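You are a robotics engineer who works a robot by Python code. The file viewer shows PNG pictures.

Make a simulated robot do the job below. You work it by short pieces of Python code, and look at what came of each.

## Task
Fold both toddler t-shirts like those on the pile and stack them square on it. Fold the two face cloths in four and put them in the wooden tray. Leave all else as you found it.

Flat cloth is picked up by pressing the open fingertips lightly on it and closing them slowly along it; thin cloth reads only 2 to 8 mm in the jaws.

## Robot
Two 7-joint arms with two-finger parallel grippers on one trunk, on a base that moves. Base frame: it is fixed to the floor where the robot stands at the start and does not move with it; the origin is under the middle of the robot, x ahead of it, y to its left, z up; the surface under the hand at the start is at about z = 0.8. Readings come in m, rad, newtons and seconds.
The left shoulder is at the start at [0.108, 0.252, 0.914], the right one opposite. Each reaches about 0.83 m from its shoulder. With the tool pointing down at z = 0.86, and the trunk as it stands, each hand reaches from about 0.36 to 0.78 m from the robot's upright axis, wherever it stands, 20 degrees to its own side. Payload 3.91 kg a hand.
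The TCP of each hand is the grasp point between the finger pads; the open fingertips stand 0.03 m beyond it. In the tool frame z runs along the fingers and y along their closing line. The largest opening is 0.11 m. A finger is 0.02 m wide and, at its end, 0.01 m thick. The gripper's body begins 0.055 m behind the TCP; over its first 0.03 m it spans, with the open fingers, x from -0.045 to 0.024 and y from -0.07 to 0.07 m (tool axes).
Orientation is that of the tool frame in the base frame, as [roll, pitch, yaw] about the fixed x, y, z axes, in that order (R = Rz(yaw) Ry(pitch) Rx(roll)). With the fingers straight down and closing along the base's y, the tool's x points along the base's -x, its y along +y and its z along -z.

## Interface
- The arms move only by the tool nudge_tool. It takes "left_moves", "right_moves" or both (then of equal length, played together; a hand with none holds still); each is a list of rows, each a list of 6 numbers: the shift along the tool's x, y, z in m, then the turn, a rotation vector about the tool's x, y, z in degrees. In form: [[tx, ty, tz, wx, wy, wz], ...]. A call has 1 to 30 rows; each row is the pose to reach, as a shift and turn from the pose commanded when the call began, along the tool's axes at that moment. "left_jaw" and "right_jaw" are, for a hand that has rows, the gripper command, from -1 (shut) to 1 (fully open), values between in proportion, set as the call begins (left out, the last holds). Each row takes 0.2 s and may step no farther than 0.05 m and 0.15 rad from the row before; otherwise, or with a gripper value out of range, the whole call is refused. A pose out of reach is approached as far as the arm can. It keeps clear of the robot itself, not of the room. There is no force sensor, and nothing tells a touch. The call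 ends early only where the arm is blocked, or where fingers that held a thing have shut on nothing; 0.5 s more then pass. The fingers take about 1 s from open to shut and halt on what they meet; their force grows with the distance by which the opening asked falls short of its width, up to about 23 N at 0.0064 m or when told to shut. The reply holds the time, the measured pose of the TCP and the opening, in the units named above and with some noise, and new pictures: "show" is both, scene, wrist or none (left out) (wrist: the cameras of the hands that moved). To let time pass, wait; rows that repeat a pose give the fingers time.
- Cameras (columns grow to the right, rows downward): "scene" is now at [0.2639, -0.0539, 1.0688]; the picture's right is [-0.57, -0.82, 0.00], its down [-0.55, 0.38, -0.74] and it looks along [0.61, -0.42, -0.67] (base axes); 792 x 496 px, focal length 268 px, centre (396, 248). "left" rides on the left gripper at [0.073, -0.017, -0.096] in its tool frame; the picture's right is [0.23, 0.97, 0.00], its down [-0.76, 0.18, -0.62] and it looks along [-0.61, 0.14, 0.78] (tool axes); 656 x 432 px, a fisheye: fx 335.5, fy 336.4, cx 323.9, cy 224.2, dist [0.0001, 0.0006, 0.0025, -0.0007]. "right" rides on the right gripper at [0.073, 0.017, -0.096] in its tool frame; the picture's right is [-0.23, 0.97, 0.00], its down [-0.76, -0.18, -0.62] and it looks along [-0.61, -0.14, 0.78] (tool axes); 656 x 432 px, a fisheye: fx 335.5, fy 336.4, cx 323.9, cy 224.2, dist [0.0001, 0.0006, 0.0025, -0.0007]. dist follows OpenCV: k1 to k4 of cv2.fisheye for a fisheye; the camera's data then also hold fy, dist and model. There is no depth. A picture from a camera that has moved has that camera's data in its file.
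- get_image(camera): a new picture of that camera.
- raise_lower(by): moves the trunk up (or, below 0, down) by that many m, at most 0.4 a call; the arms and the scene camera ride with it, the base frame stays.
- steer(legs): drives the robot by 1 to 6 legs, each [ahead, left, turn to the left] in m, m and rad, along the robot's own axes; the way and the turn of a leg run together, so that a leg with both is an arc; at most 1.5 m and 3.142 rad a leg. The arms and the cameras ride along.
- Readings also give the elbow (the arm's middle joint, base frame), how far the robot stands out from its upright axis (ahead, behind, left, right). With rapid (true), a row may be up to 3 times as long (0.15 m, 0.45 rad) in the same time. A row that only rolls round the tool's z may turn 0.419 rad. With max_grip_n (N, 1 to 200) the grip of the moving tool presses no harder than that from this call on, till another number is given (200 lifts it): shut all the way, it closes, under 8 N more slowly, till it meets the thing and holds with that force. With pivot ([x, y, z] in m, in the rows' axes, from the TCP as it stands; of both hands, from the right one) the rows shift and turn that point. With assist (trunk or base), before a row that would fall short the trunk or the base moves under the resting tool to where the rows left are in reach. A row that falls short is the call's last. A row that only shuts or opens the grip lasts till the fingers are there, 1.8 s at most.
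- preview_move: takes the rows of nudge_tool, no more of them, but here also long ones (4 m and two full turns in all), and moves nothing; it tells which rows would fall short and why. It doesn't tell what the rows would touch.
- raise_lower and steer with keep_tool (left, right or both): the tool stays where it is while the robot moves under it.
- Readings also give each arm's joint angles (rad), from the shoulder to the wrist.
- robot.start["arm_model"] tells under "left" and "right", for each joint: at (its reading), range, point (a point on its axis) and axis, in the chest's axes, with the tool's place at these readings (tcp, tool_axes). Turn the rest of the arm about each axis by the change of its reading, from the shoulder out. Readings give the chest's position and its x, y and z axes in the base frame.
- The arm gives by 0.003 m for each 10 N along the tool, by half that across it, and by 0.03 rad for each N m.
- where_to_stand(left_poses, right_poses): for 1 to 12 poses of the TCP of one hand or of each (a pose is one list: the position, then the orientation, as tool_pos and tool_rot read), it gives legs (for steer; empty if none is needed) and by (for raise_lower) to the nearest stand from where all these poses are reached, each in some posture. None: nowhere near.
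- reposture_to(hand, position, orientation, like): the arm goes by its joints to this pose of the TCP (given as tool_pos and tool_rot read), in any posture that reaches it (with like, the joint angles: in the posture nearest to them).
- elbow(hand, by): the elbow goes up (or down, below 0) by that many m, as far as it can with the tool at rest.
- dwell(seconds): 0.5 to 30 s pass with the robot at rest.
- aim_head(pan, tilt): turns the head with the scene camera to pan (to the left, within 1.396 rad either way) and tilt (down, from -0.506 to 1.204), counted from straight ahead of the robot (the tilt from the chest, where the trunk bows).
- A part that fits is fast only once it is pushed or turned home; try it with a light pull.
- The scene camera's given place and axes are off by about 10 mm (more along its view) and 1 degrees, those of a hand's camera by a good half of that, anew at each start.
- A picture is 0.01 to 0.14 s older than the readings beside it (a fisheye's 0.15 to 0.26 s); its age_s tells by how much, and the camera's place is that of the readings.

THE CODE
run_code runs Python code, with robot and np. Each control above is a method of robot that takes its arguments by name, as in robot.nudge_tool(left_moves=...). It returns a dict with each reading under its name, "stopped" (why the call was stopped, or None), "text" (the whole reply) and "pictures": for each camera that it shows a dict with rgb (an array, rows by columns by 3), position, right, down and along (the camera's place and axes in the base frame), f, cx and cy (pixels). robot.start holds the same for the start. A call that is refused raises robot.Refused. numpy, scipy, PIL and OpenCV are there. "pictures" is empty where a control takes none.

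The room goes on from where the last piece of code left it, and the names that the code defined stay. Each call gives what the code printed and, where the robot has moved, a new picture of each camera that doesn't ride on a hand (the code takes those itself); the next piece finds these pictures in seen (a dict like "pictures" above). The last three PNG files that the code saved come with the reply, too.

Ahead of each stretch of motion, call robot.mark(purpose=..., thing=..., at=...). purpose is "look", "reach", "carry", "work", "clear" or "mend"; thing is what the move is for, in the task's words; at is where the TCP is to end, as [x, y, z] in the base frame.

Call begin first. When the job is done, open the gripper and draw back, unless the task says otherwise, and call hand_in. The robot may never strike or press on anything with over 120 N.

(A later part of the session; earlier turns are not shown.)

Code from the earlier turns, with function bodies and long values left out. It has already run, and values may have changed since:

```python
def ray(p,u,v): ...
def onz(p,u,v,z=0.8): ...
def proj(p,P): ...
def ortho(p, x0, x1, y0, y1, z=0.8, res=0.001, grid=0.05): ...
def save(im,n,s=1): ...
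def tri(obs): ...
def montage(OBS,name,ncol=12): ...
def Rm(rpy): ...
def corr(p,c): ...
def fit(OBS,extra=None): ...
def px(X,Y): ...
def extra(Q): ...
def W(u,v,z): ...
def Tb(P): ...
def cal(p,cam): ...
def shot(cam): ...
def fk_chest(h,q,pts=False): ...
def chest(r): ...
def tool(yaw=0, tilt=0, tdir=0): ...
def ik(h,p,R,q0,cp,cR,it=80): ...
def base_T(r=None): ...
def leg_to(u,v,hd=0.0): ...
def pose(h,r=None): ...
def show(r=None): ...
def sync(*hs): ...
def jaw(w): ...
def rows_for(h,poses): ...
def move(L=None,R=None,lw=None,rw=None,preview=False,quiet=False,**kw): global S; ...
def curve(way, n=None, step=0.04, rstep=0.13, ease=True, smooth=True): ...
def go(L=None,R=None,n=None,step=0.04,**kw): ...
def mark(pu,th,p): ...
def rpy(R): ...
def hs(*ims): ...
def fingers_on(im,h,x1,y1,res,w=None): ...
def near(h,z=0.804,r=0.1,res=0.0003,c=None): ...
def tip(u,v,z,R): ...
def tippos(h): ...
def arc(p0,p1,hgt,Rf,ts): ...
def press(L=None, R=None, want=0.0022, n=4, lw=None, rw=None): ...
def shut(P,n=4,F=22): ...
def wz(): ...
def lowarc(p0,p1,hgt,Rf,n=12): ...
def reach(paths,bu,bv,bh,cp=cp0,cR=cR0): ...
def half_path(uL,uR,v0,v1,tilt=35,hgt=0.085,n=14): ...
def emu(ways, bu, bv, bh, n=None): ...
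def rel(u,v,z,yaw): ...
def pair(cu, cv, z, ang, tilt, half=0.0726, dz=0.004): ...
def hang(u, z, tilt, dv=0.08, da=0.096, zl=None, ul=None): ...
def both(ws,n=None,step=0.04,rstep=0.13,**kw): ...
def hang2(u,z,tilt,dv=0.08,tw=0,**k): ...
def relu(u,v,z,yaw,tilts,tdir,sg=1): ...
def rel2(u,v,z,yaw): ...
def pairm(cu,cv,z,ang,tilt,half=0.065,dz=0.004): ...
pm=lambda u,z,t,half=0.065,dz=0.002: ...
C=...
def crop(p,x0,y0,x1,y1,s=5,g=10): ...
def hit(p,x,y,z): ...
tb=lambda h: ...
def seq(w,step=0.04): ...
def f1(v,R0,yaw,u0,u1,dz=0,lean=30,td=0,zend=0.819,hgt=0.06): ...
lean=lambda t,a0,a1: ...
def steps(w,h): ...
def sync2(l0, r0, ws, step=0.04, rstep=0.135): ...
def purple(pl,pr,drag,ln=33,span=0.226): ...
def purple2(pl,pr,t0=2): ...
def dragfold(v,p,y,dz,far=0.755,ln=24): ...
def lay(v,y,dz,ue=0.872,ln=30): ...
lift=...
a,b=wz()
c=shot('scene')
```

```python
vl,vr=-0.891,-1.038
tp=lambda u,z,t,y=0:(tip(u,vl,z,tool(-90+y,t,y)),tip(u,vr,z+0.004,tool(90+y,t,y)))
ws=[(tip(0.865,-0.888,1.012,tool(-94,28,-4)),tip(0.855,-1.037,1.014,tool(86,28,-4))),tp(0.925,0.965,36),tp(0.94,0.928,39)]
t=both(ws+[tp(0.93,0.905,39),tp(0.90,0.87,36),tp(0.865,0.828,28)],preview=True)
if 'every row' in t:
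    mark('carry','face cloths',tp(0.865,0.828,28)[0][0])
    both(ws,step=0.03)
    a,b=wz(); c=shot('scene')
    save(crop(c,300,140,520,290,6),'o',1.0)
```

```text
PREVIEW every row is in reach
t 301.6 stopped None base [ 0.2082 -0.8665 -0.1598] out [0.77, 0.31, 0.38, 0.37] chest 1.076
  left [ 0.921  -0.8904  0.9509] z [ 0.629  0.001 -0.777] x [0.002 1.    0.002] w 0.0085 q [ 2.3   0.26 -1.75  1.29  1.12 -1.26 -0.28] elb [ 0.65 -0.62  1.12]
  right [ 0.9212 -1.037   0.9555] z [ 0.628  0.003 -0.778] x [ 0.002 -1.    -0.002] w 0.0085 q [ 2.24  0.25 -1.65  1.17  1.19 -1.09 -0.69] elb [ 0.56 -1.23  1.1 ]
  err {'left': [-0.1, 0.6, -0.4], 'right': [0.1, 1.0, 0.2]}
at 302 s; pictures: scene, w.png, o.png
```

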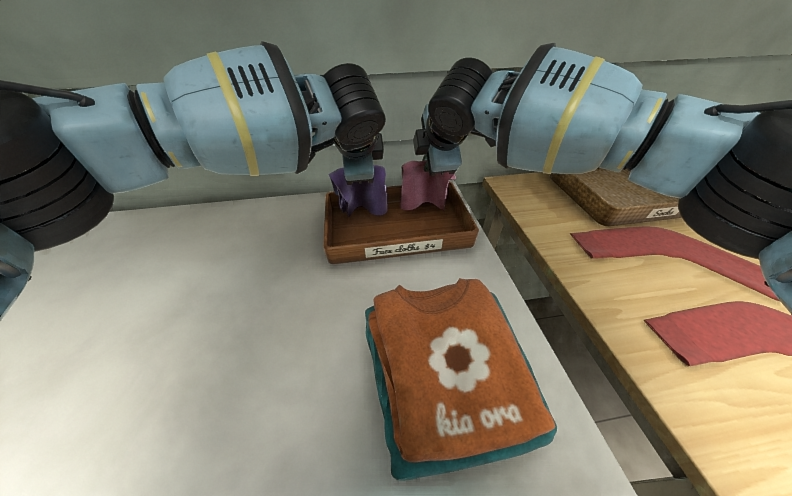

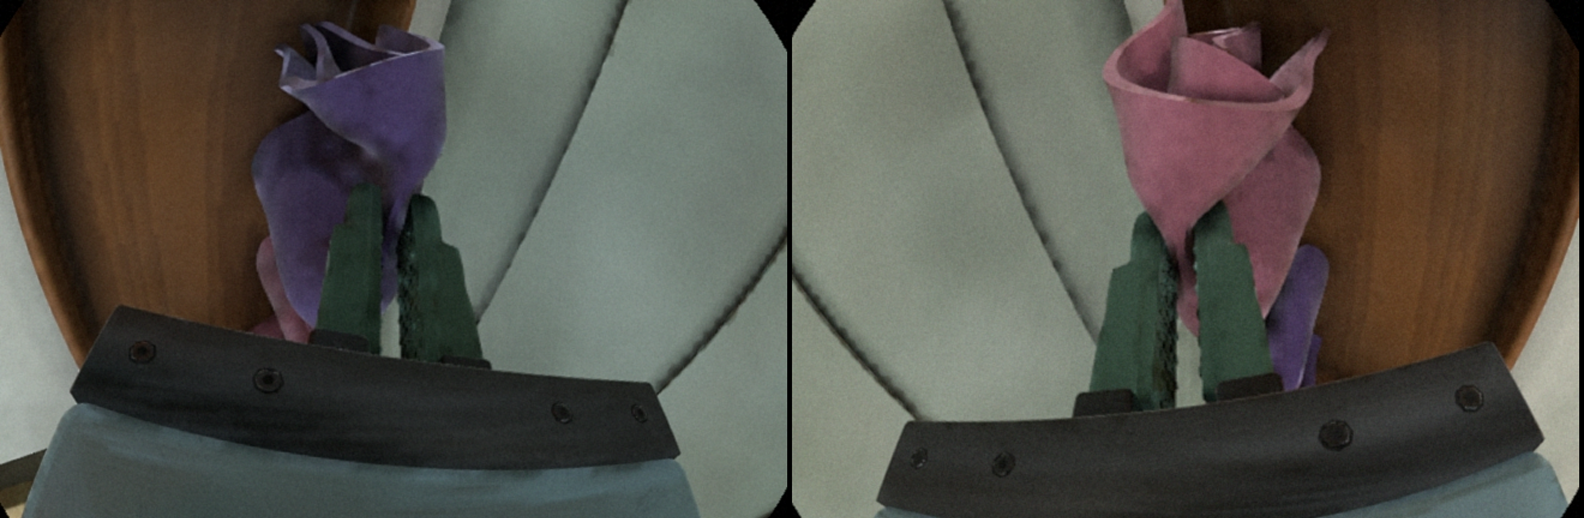

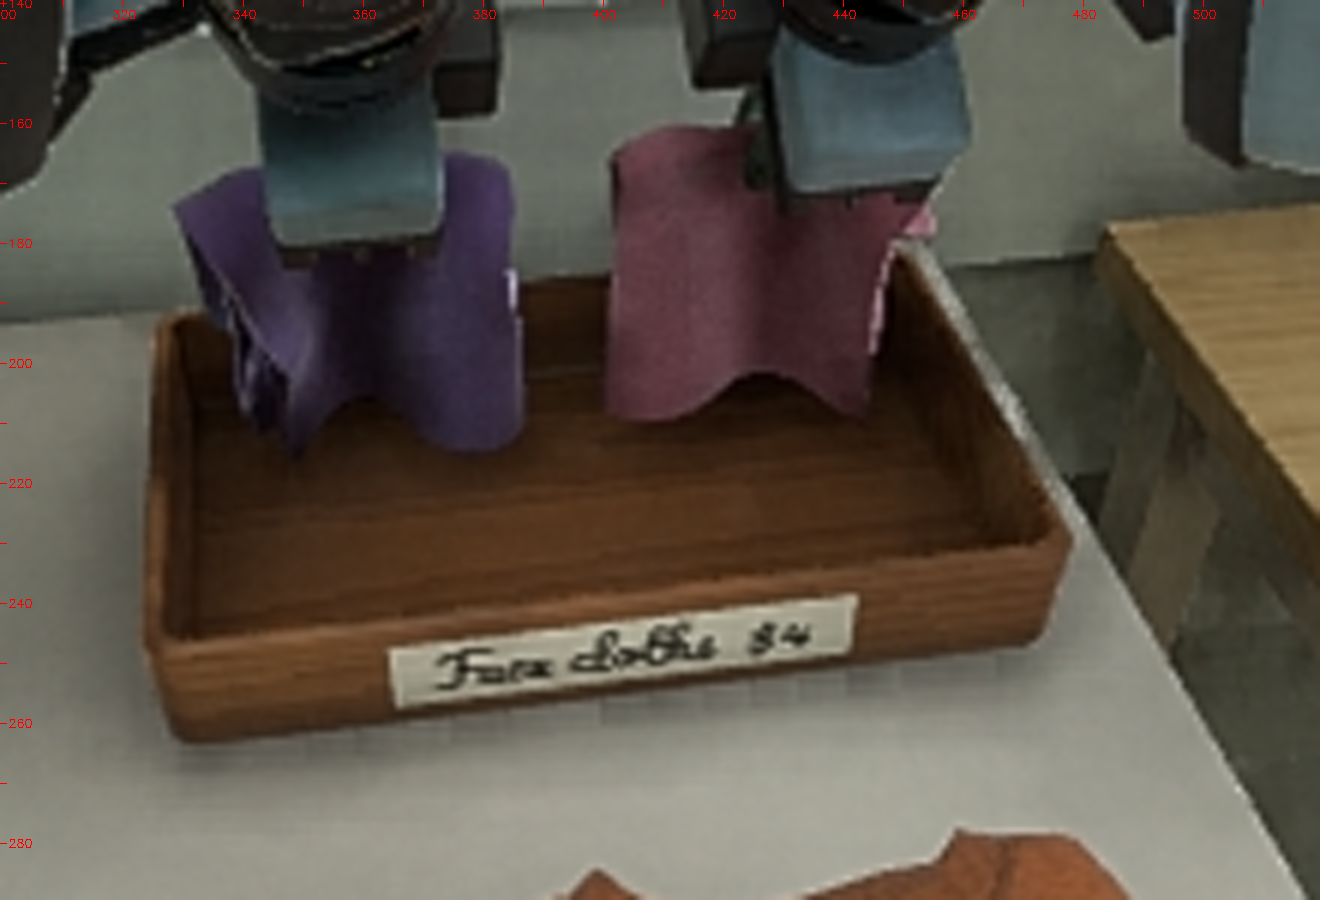

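```python
print('purple corner',tri([(c,348.5,216),(a,276/1.2,51/1.2)]))
print('pink corner',tri([(c,443.5,209),(b,(1327-792)/1.2,30/1.2)]))
print('purple right lobe',np.round(onz(c,378,214.5,0.81),3),'pink lobe',np.round(onz(c,406,209.5,0.81),3))
for ln,u in((20,0.955),(15,0.955),(20,0.965)):
    both([tp(u,0.935,ln),tp(u-0.005,0.915,ln),tp(u-0.03,0.885,ln)],preview=True)
```

```text
purple corner (array([ 0.9423, -0.8561,  0.8148]), [[0.5, -0.4], [-0.7, -2.2]])
pink corner (array([ 0.9262, -1.084 ,  0.8179]), [[-0.6, -0.4], [1.6, -2.4]])
purple right lobe [ 0.941 -0.926  0.81 ] pink lobe [ 0.948 -0.997  0.81 ]
PREVIEW every row is in reach
PREVIEW right hand would fall short: row 4, 5 (row 4: the arm is stretched; short by 0.002 m and 0.07 rad; another posture of the arm reaches the last pose; with assist the robot looks for a place from which the rows are in reach)
PREVIEW right hand would fall short: row 4 (row 4: the arm is stretched; short by 0.01 m and 0.07 rad; another posture of the arm reaches the last pose; with assist the robot looks for a place from which the rows are in reach)
at 302 s; pictures: scene
```

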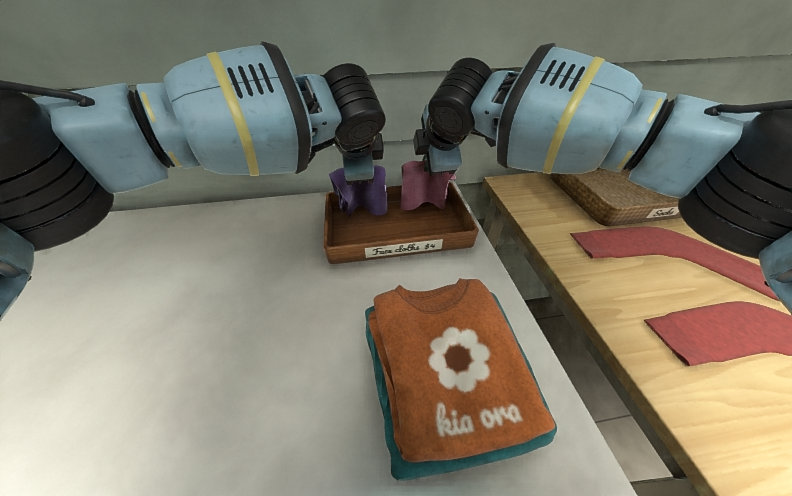

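```python
ws=[tp(0.957,0.936,24),tp(0.955,0.921,21),tp(0.935,0.902,21),tp(0.905,0.88,22)]
t=both(ws,step=0.018,preview=True)
if 'every row' in t:
    both(ws,step=0.018)
    a,b=wz(); c=shot('scene')
    save(crop(c,300,140,520,290,6),'o',1.0)
```

```text
PREVIEW every row is in reach
t 304.4 stopped None base [ 0.2082 -0.8665 -0.1598] out [0.74, 0.31, 0.37, 0.35] chest 1.0777
  left [ 0.8939 -0.8905  0.9071] z [ 0.37  -0.001 -0.929] x [0.002 1.    0.   ] w 0.0085 q [ 2.22  0.23 -1.68  1.17  1.35 -1.35 -0.44] elb [ 0.66 -0.63  1.1 ]
  right [ 0.8936 -1.0378  0.9118] z [ 0.373 -0.004 -0.928] x [-0.002 -1.     0.003] w 0.0085 q [ 2.19  0.18 -1.62  1.03  1.39 -1.28 -0.85] elb [ 0.57 -1.21  1.09]
  err {'left': [0.1, 0.5, -0.7], 'right': [-0.1, 0.2, -0.0]}
at 305 s; pictures: scene, w.png, o.png
```

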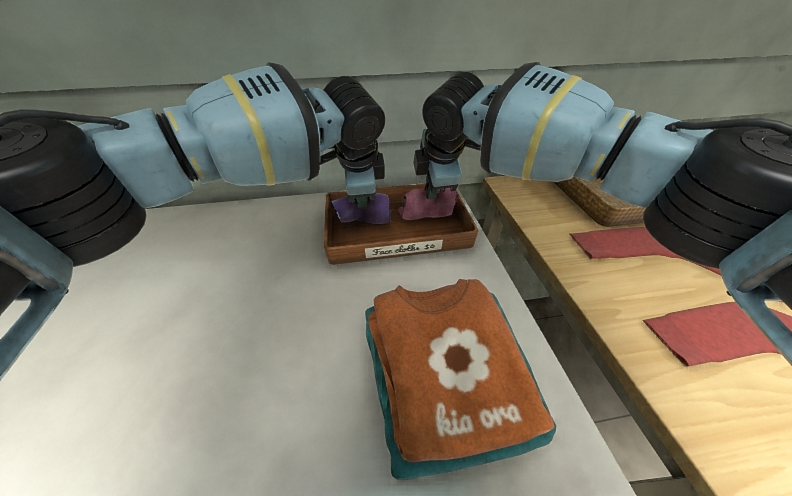

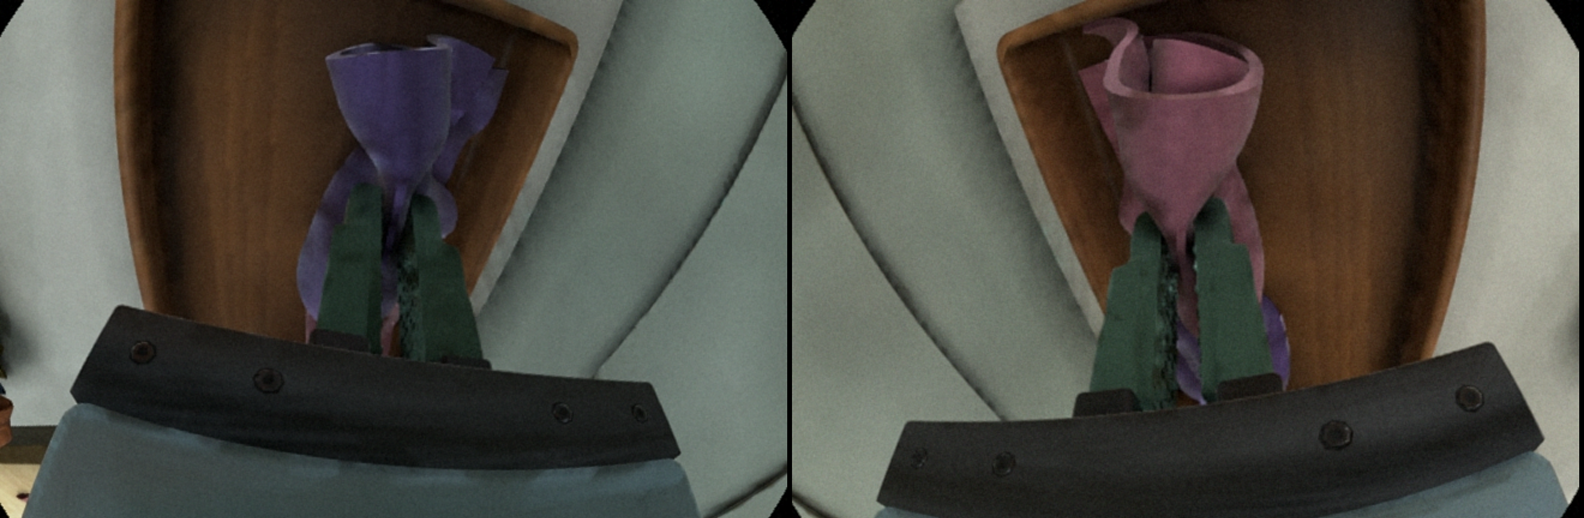

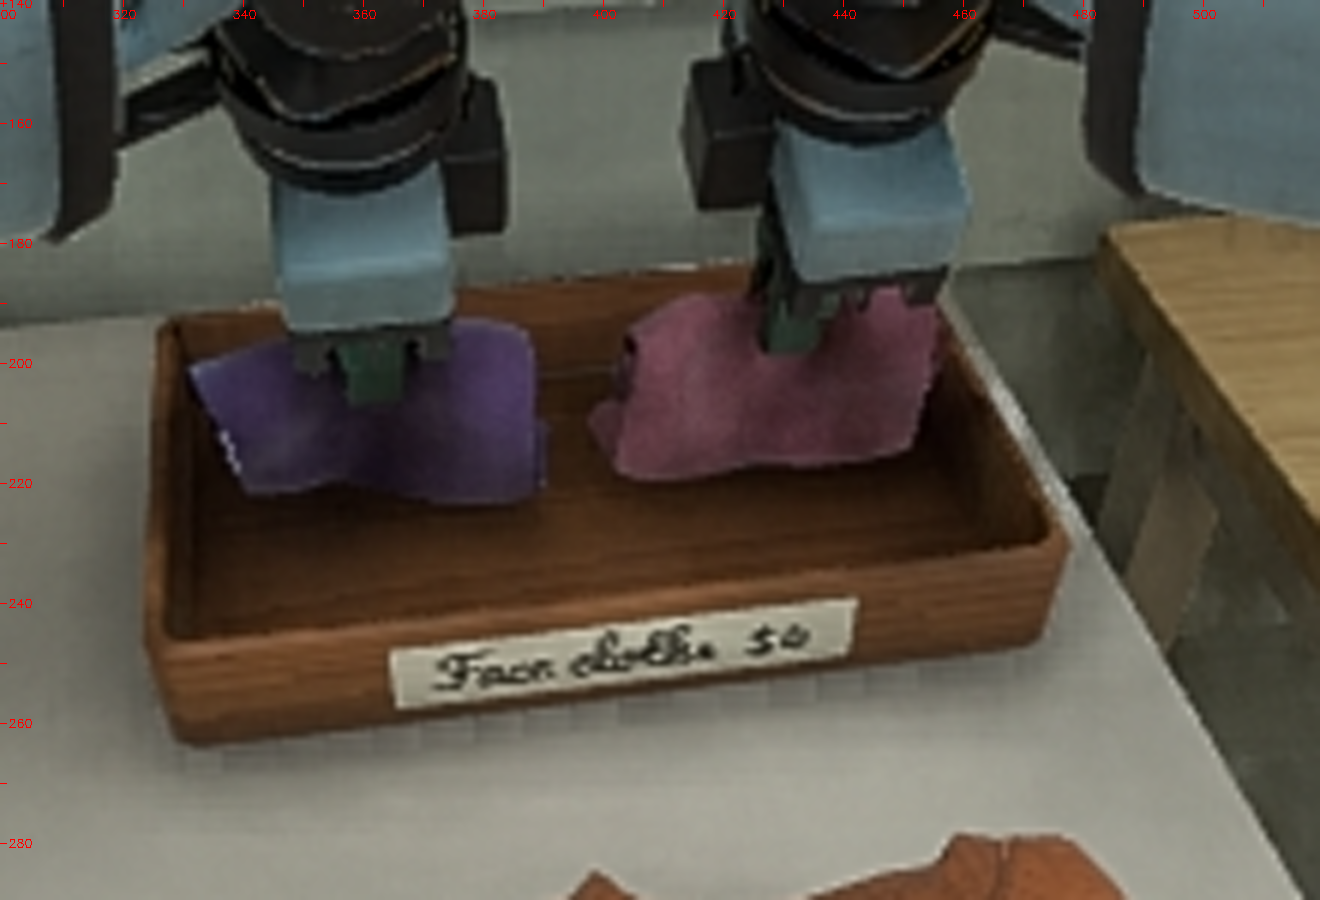

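```python
ws=[tp(0.878,0.856,24),tp(0.862,0.826,25)]
both(ws,step=0.018)
a,b=wz(); c=shot('scene')
save(crop(c,300,160,520,290,6),'t1',1.0)
save(hs(*[ortho(x,0.78,1.04,-1.15,-0.78,z=0.818,res=0.0005,grid=0.02) for x in (a,b)]),'o',1.0)
```

```text
t 306.2 stopped None base [ 0.2082 -0.8665 -0.1598] out [0.69, 0.31, 0.39, 0.4] chest 1.0788
  left [ 0.8496 -0.8908  0.8539] z [ 0.417 -0.001 -0.909] x [-0.002  1.    -0.002] w 0.0085 q [ 2.17  0.3  -1.76  1.43  1.21 -1.29 -0.19] elb [ 0.66 -0.61  1.08]
  right [ 0.8491 -1.0373  0.8577] z [ 0.417  0.001 -0.909] x [ 0.002 -1.     0.   ] w 0.0085 q [ 2.12  0.33 -1.67  1.36  1.23 -1.2  -0.62] elb [ 0.55 -1.25  1.06]
  err {'left': [0.3, 0.2, 0.7], 'right': [-0.2, 0.7, 0.5]}
at 306 s; pictures: scene, w.png, t1.png, o.png
```

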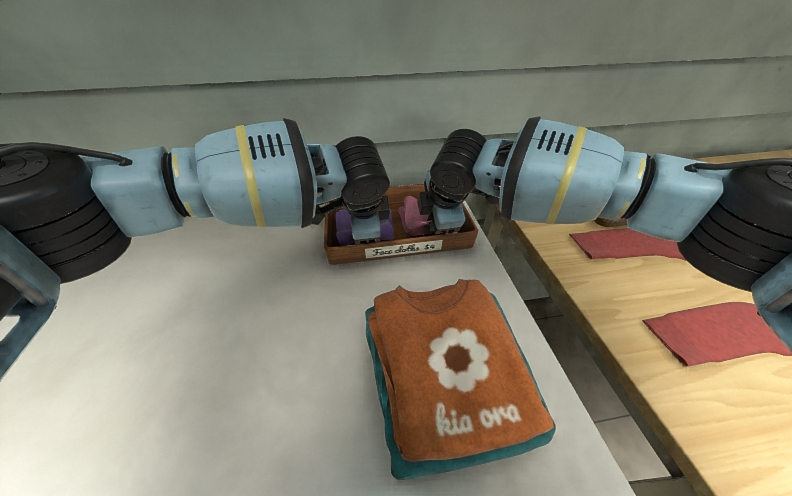

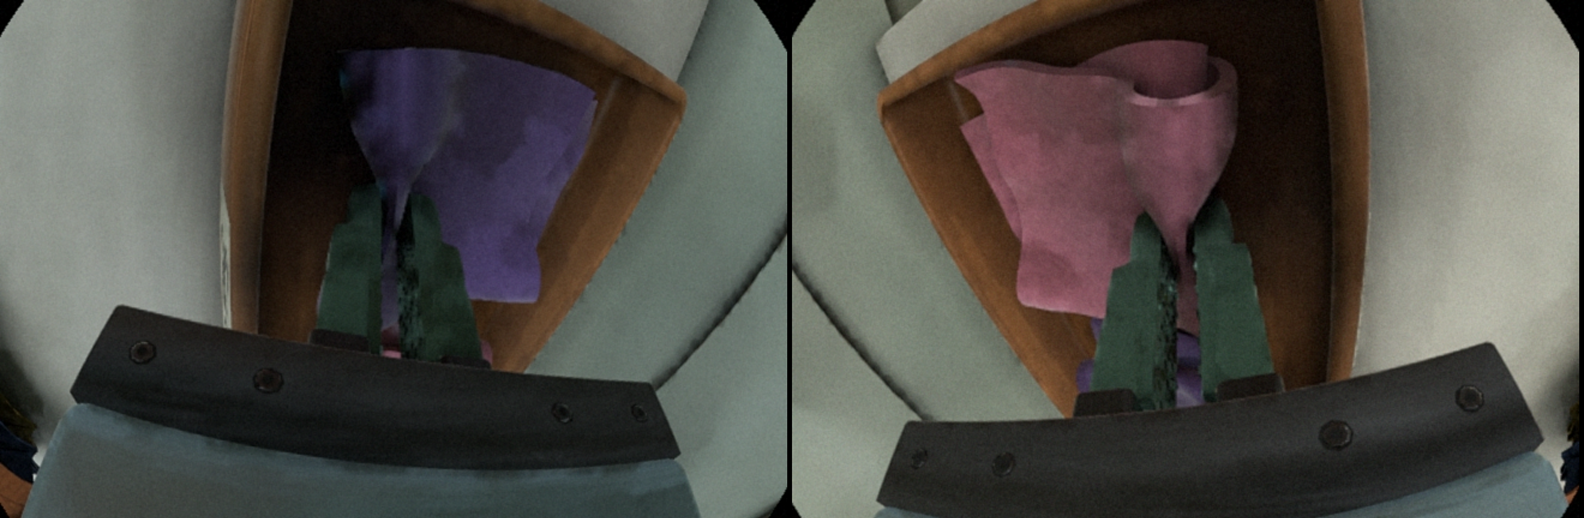

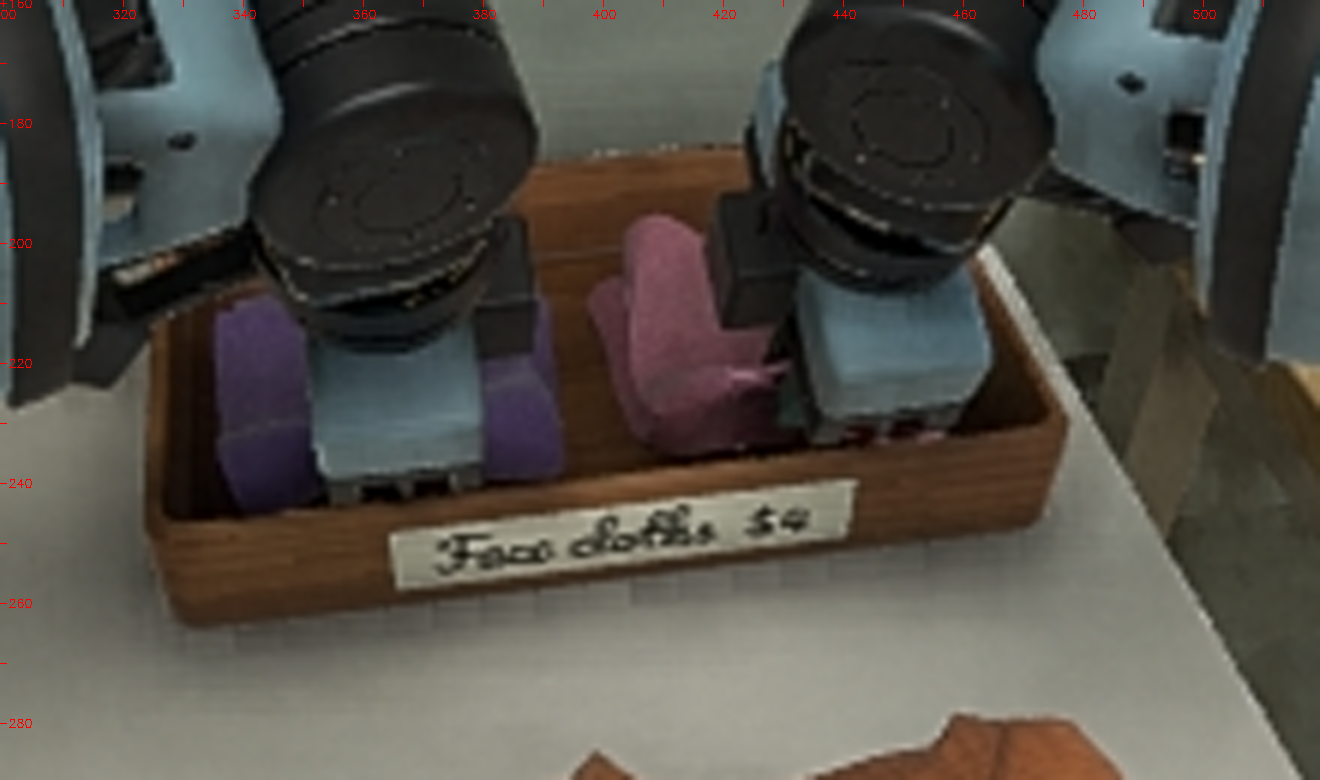

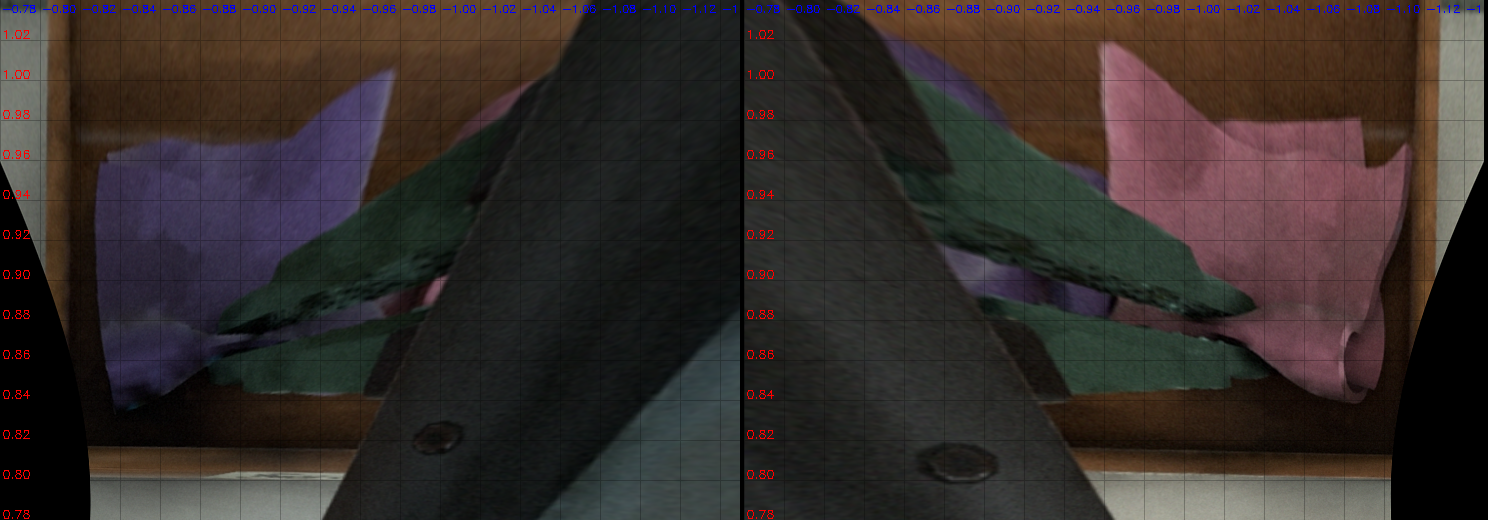

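```python
ws=[tp(*x) for x in((0.862,0.827,24),(0.862,0.829,20),(0.860,0.833,15),(0.855,0.840,10),(0.848,0.852,7),(0.840,0.872,6))]
cl,cr=sync2(ws[-1][0],ws[-1][1],[(tip(0.825,-0.878,0.92,tool(-91,6,0)),tip(0.82,-1.05,0.924,tool(89,6,0))),(tip(0.79,-0.83,0.985,tool(-94,8,-4)),tip(0.765,-1.09,0.989,tool(86,8,-4)))],step=0.035)
Lw=[w[0] for w in ws]+cl; Rw=[w[1] for w in ws]+cr
t=move(Lw,Rw,preview=True)
if 'every row' in t:
    mark('clear','face cloths',Lw[-1][0])
    move(Lw,Rw,lw=0.036,rw=0.036)
    a,b=wz(); c=shot('scene')
    save(crop(c,300,160,520,290,6),'t1',1.0)
    save(hs(*[ortho(x,0.78,1.04,-1.15,-0.78,z=0.822,res=0.0006,grid=0.02) for x in (a,b,c)]),'o',1.0)
```

```text
PREVIEW every row is in reach
t 309.0 stopped None base [ 0.2082 -0.8665 -0.1598] out [0.63, 0.31, 0.45, 0.45] chest 1.0785
  left [ 0.7851 -0.8291  1.0144] z [ 0.141 -0.011 -0.99 ] x [ 0.069  0.998 -0.001] w 0.0363 q [ 2.38  0.48 -1.53  1.55  1.67 -1.67 -0.4 ] elb [ 0.64 -0.55  1.15]
  right [ 0.7607 -1.0894  1.0195] z [ 0.142 -0.012 -0.99 ] x [-0.07  -0.998  0.002] w 0.0354 q [ 2.38  0.49 -1.52  1.48  1.66 -1.67 -0.65] elb [ 0.52 -1.3   1.15]
  err {'left': [-0.8, 0.7, -0.3], 'right': [-0.1, 0.3, 0.8]}
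at 309 s; pictures: scene, w.png, t1.png, o.png
```

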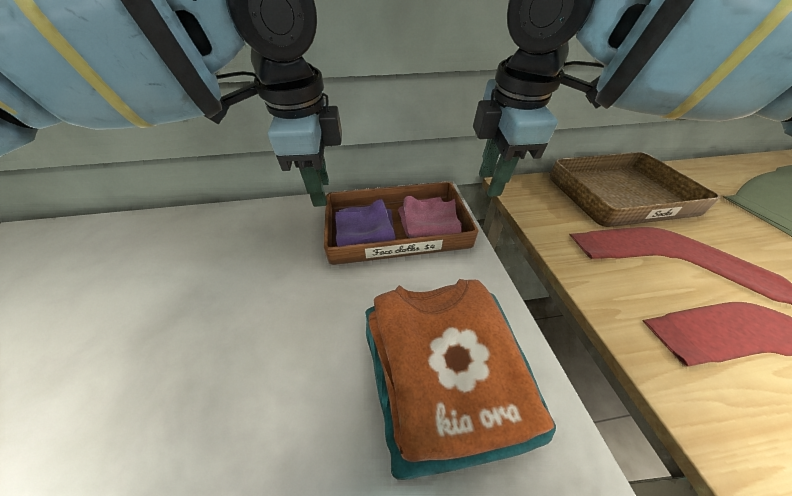

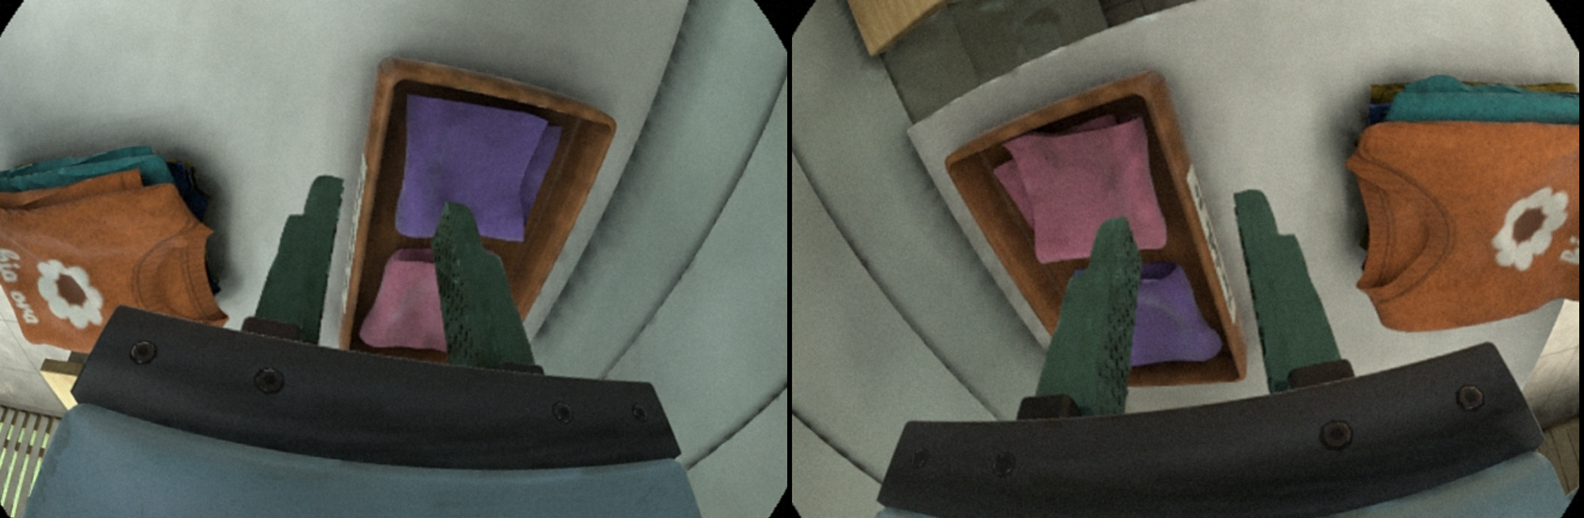

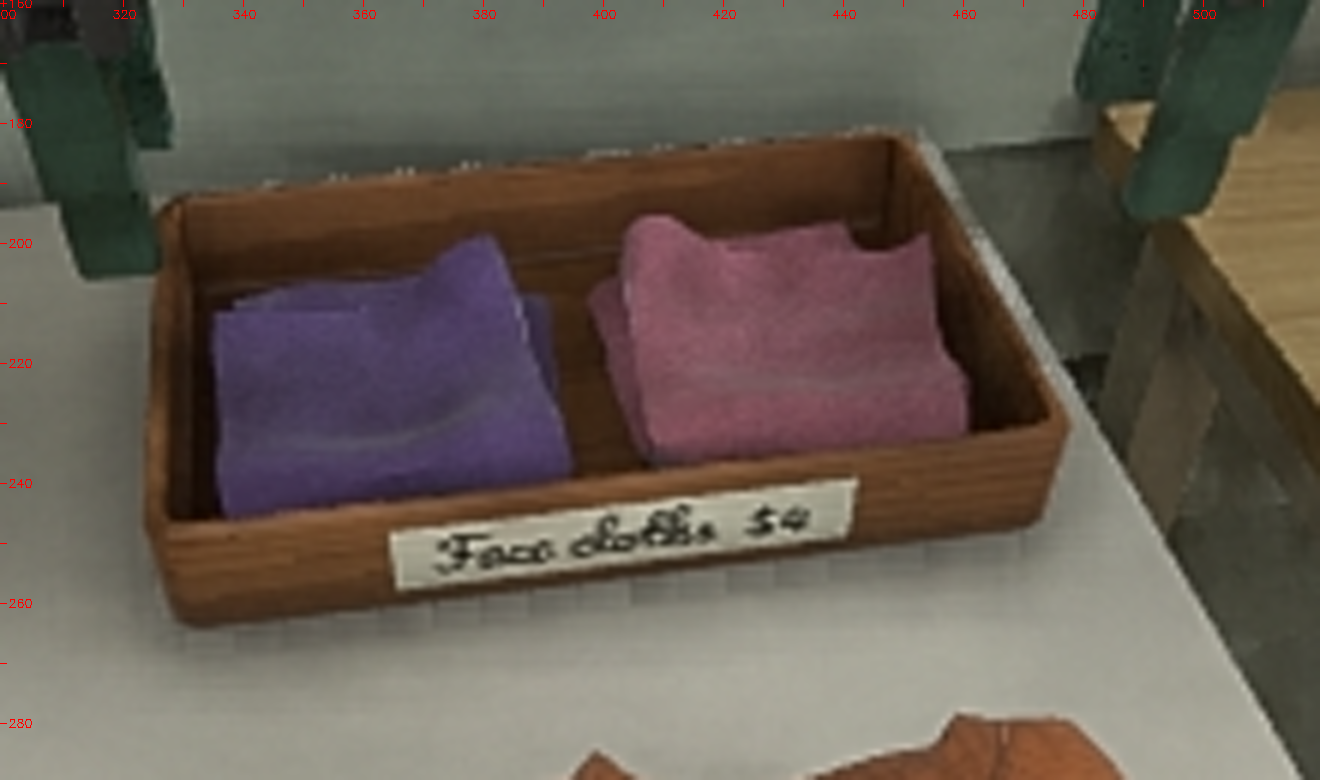

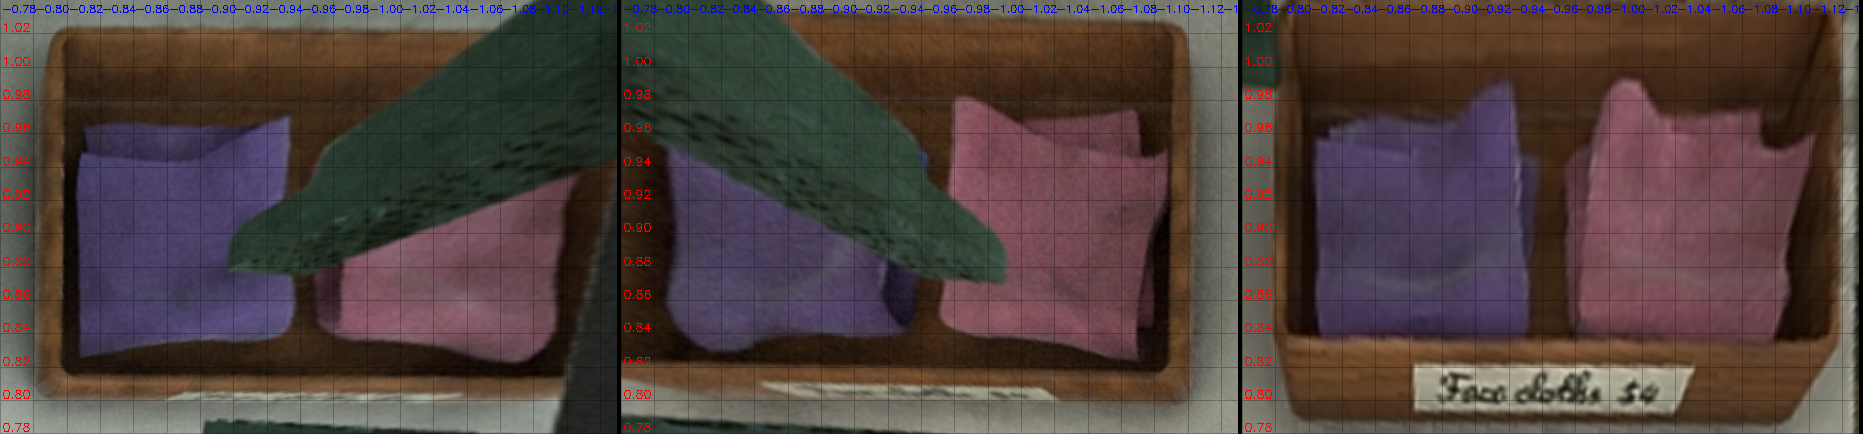

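```python
print('purple loop corner',tri([(c,381,199),(a,523/1.2,240/1.2)]))
print('pink loop corner',tri([(c,408,195.5),(b,(1039-792)/1.2,262/1.2)]))
print('pink right corner',tri([(c,454.5,198.5),(b,(1002-792)/1.2,141/1.2)]))
save(hs(crop(a,280,40,520,310,3),crop(b,120,50,390,330,3)),'t1',1)
save(hs(ortho(c,0.40,0.74,-1.14,-0.82,z=0.875,res=0.0005,grid=0.05),crop(a,0,110,200,300,3),crop(b,450,50,656,290,3)),'t2',1)
```

```text
purple loop corner (array([ 0.9528, -0.9357,  0.8469]), [[-0.2, 0.3], [0.4, 0.7]])
pink loop corner (array([ 0.954 , -1.0012,  0.8509]), [[-0.3, -0.6], [0.9, -1.2]])
pink right corner (array([ 0.9337, -1.1131,  0.8407]), [[0.0, 0.1], [-0.1, 0.2]])
at 309 s; pictures: t1.png, t2.png
```

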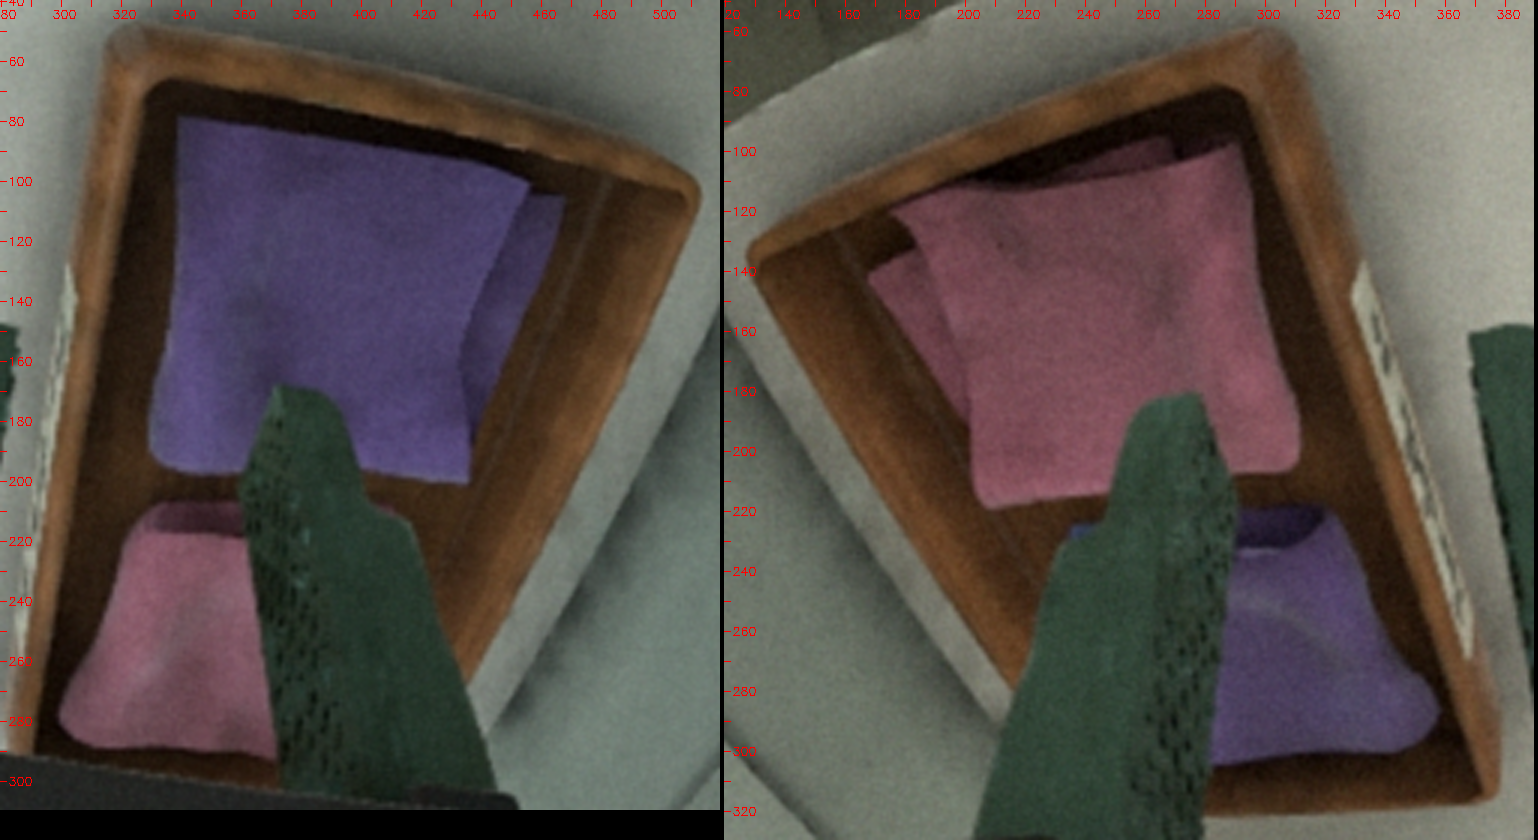

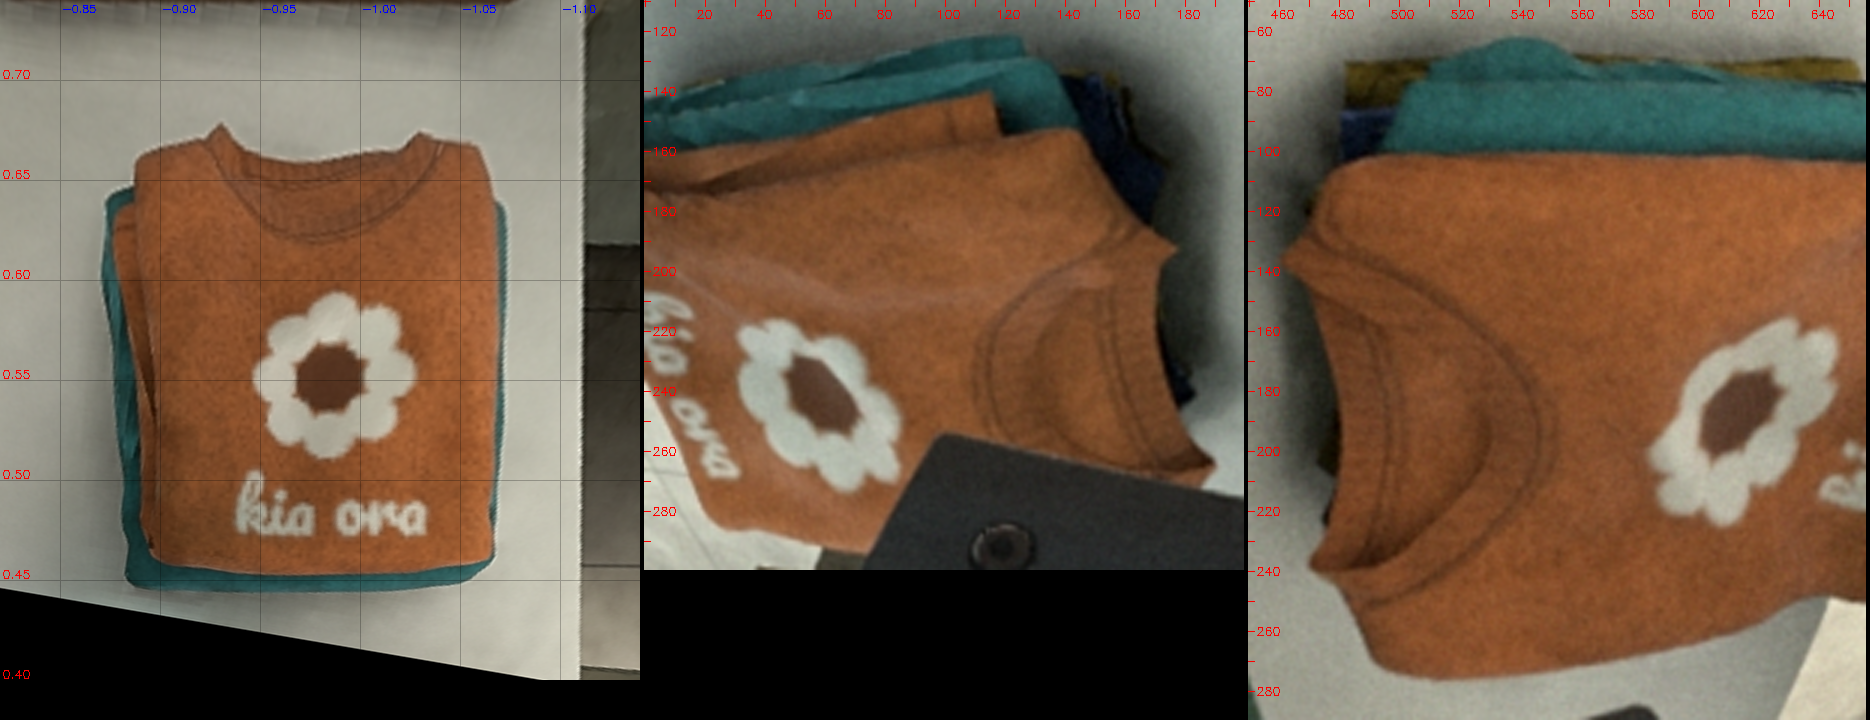

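```python
ws=[(tip(0.73,-0.76,1.04,tool(-96,8,-6)),tip(0.68,-1.13,1.04,tool(84,8,-6)))]
t=both(ws,preview=True)
if 'every row' in t:
    mark('clear','face cloths',ws[0][0][0])
    both(ws,n=5,lw=0.11,rw=0.11)
```

```text
PREVIEW every row is in reach
t 310.5 stopped None base [ 0.2082 -0.8665 -0.1598] out [0.58, 0.31, 0.51, 0.51] chest 1.0766
  left [ 0.7255 -0.7593  1.0696] z [ 0.142 -0.013 -0.99 ] x [0.106 0.994 0.002] w 0.1099 q [ 2.5   0.7  -1.46  1.82  1.8  -1.78 -0.37] elb [ 0.6  -0.48  1.17]
  right [ 0.6759 -1.129   1.07  ] z [ 0.138 -0.016 -0.99 ] x [-0.103 -0.995  0.002] w 0.1097 q [ 2.49  0.7  -1.46  1.78  1.8  -1.78 -0.52] elb [ 0.46 -1.35  1.17]
  err {'left': [-0.4, 0.2, -0.1], 'right': [0.1, 0.5, 0.3]}
at 310 s; pictures: scene
```

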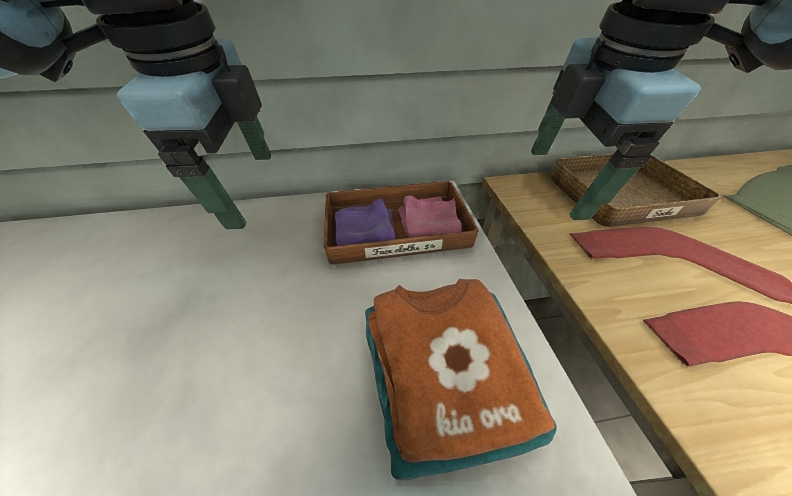

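Request:
hand_in()

```text
Handed in.
```

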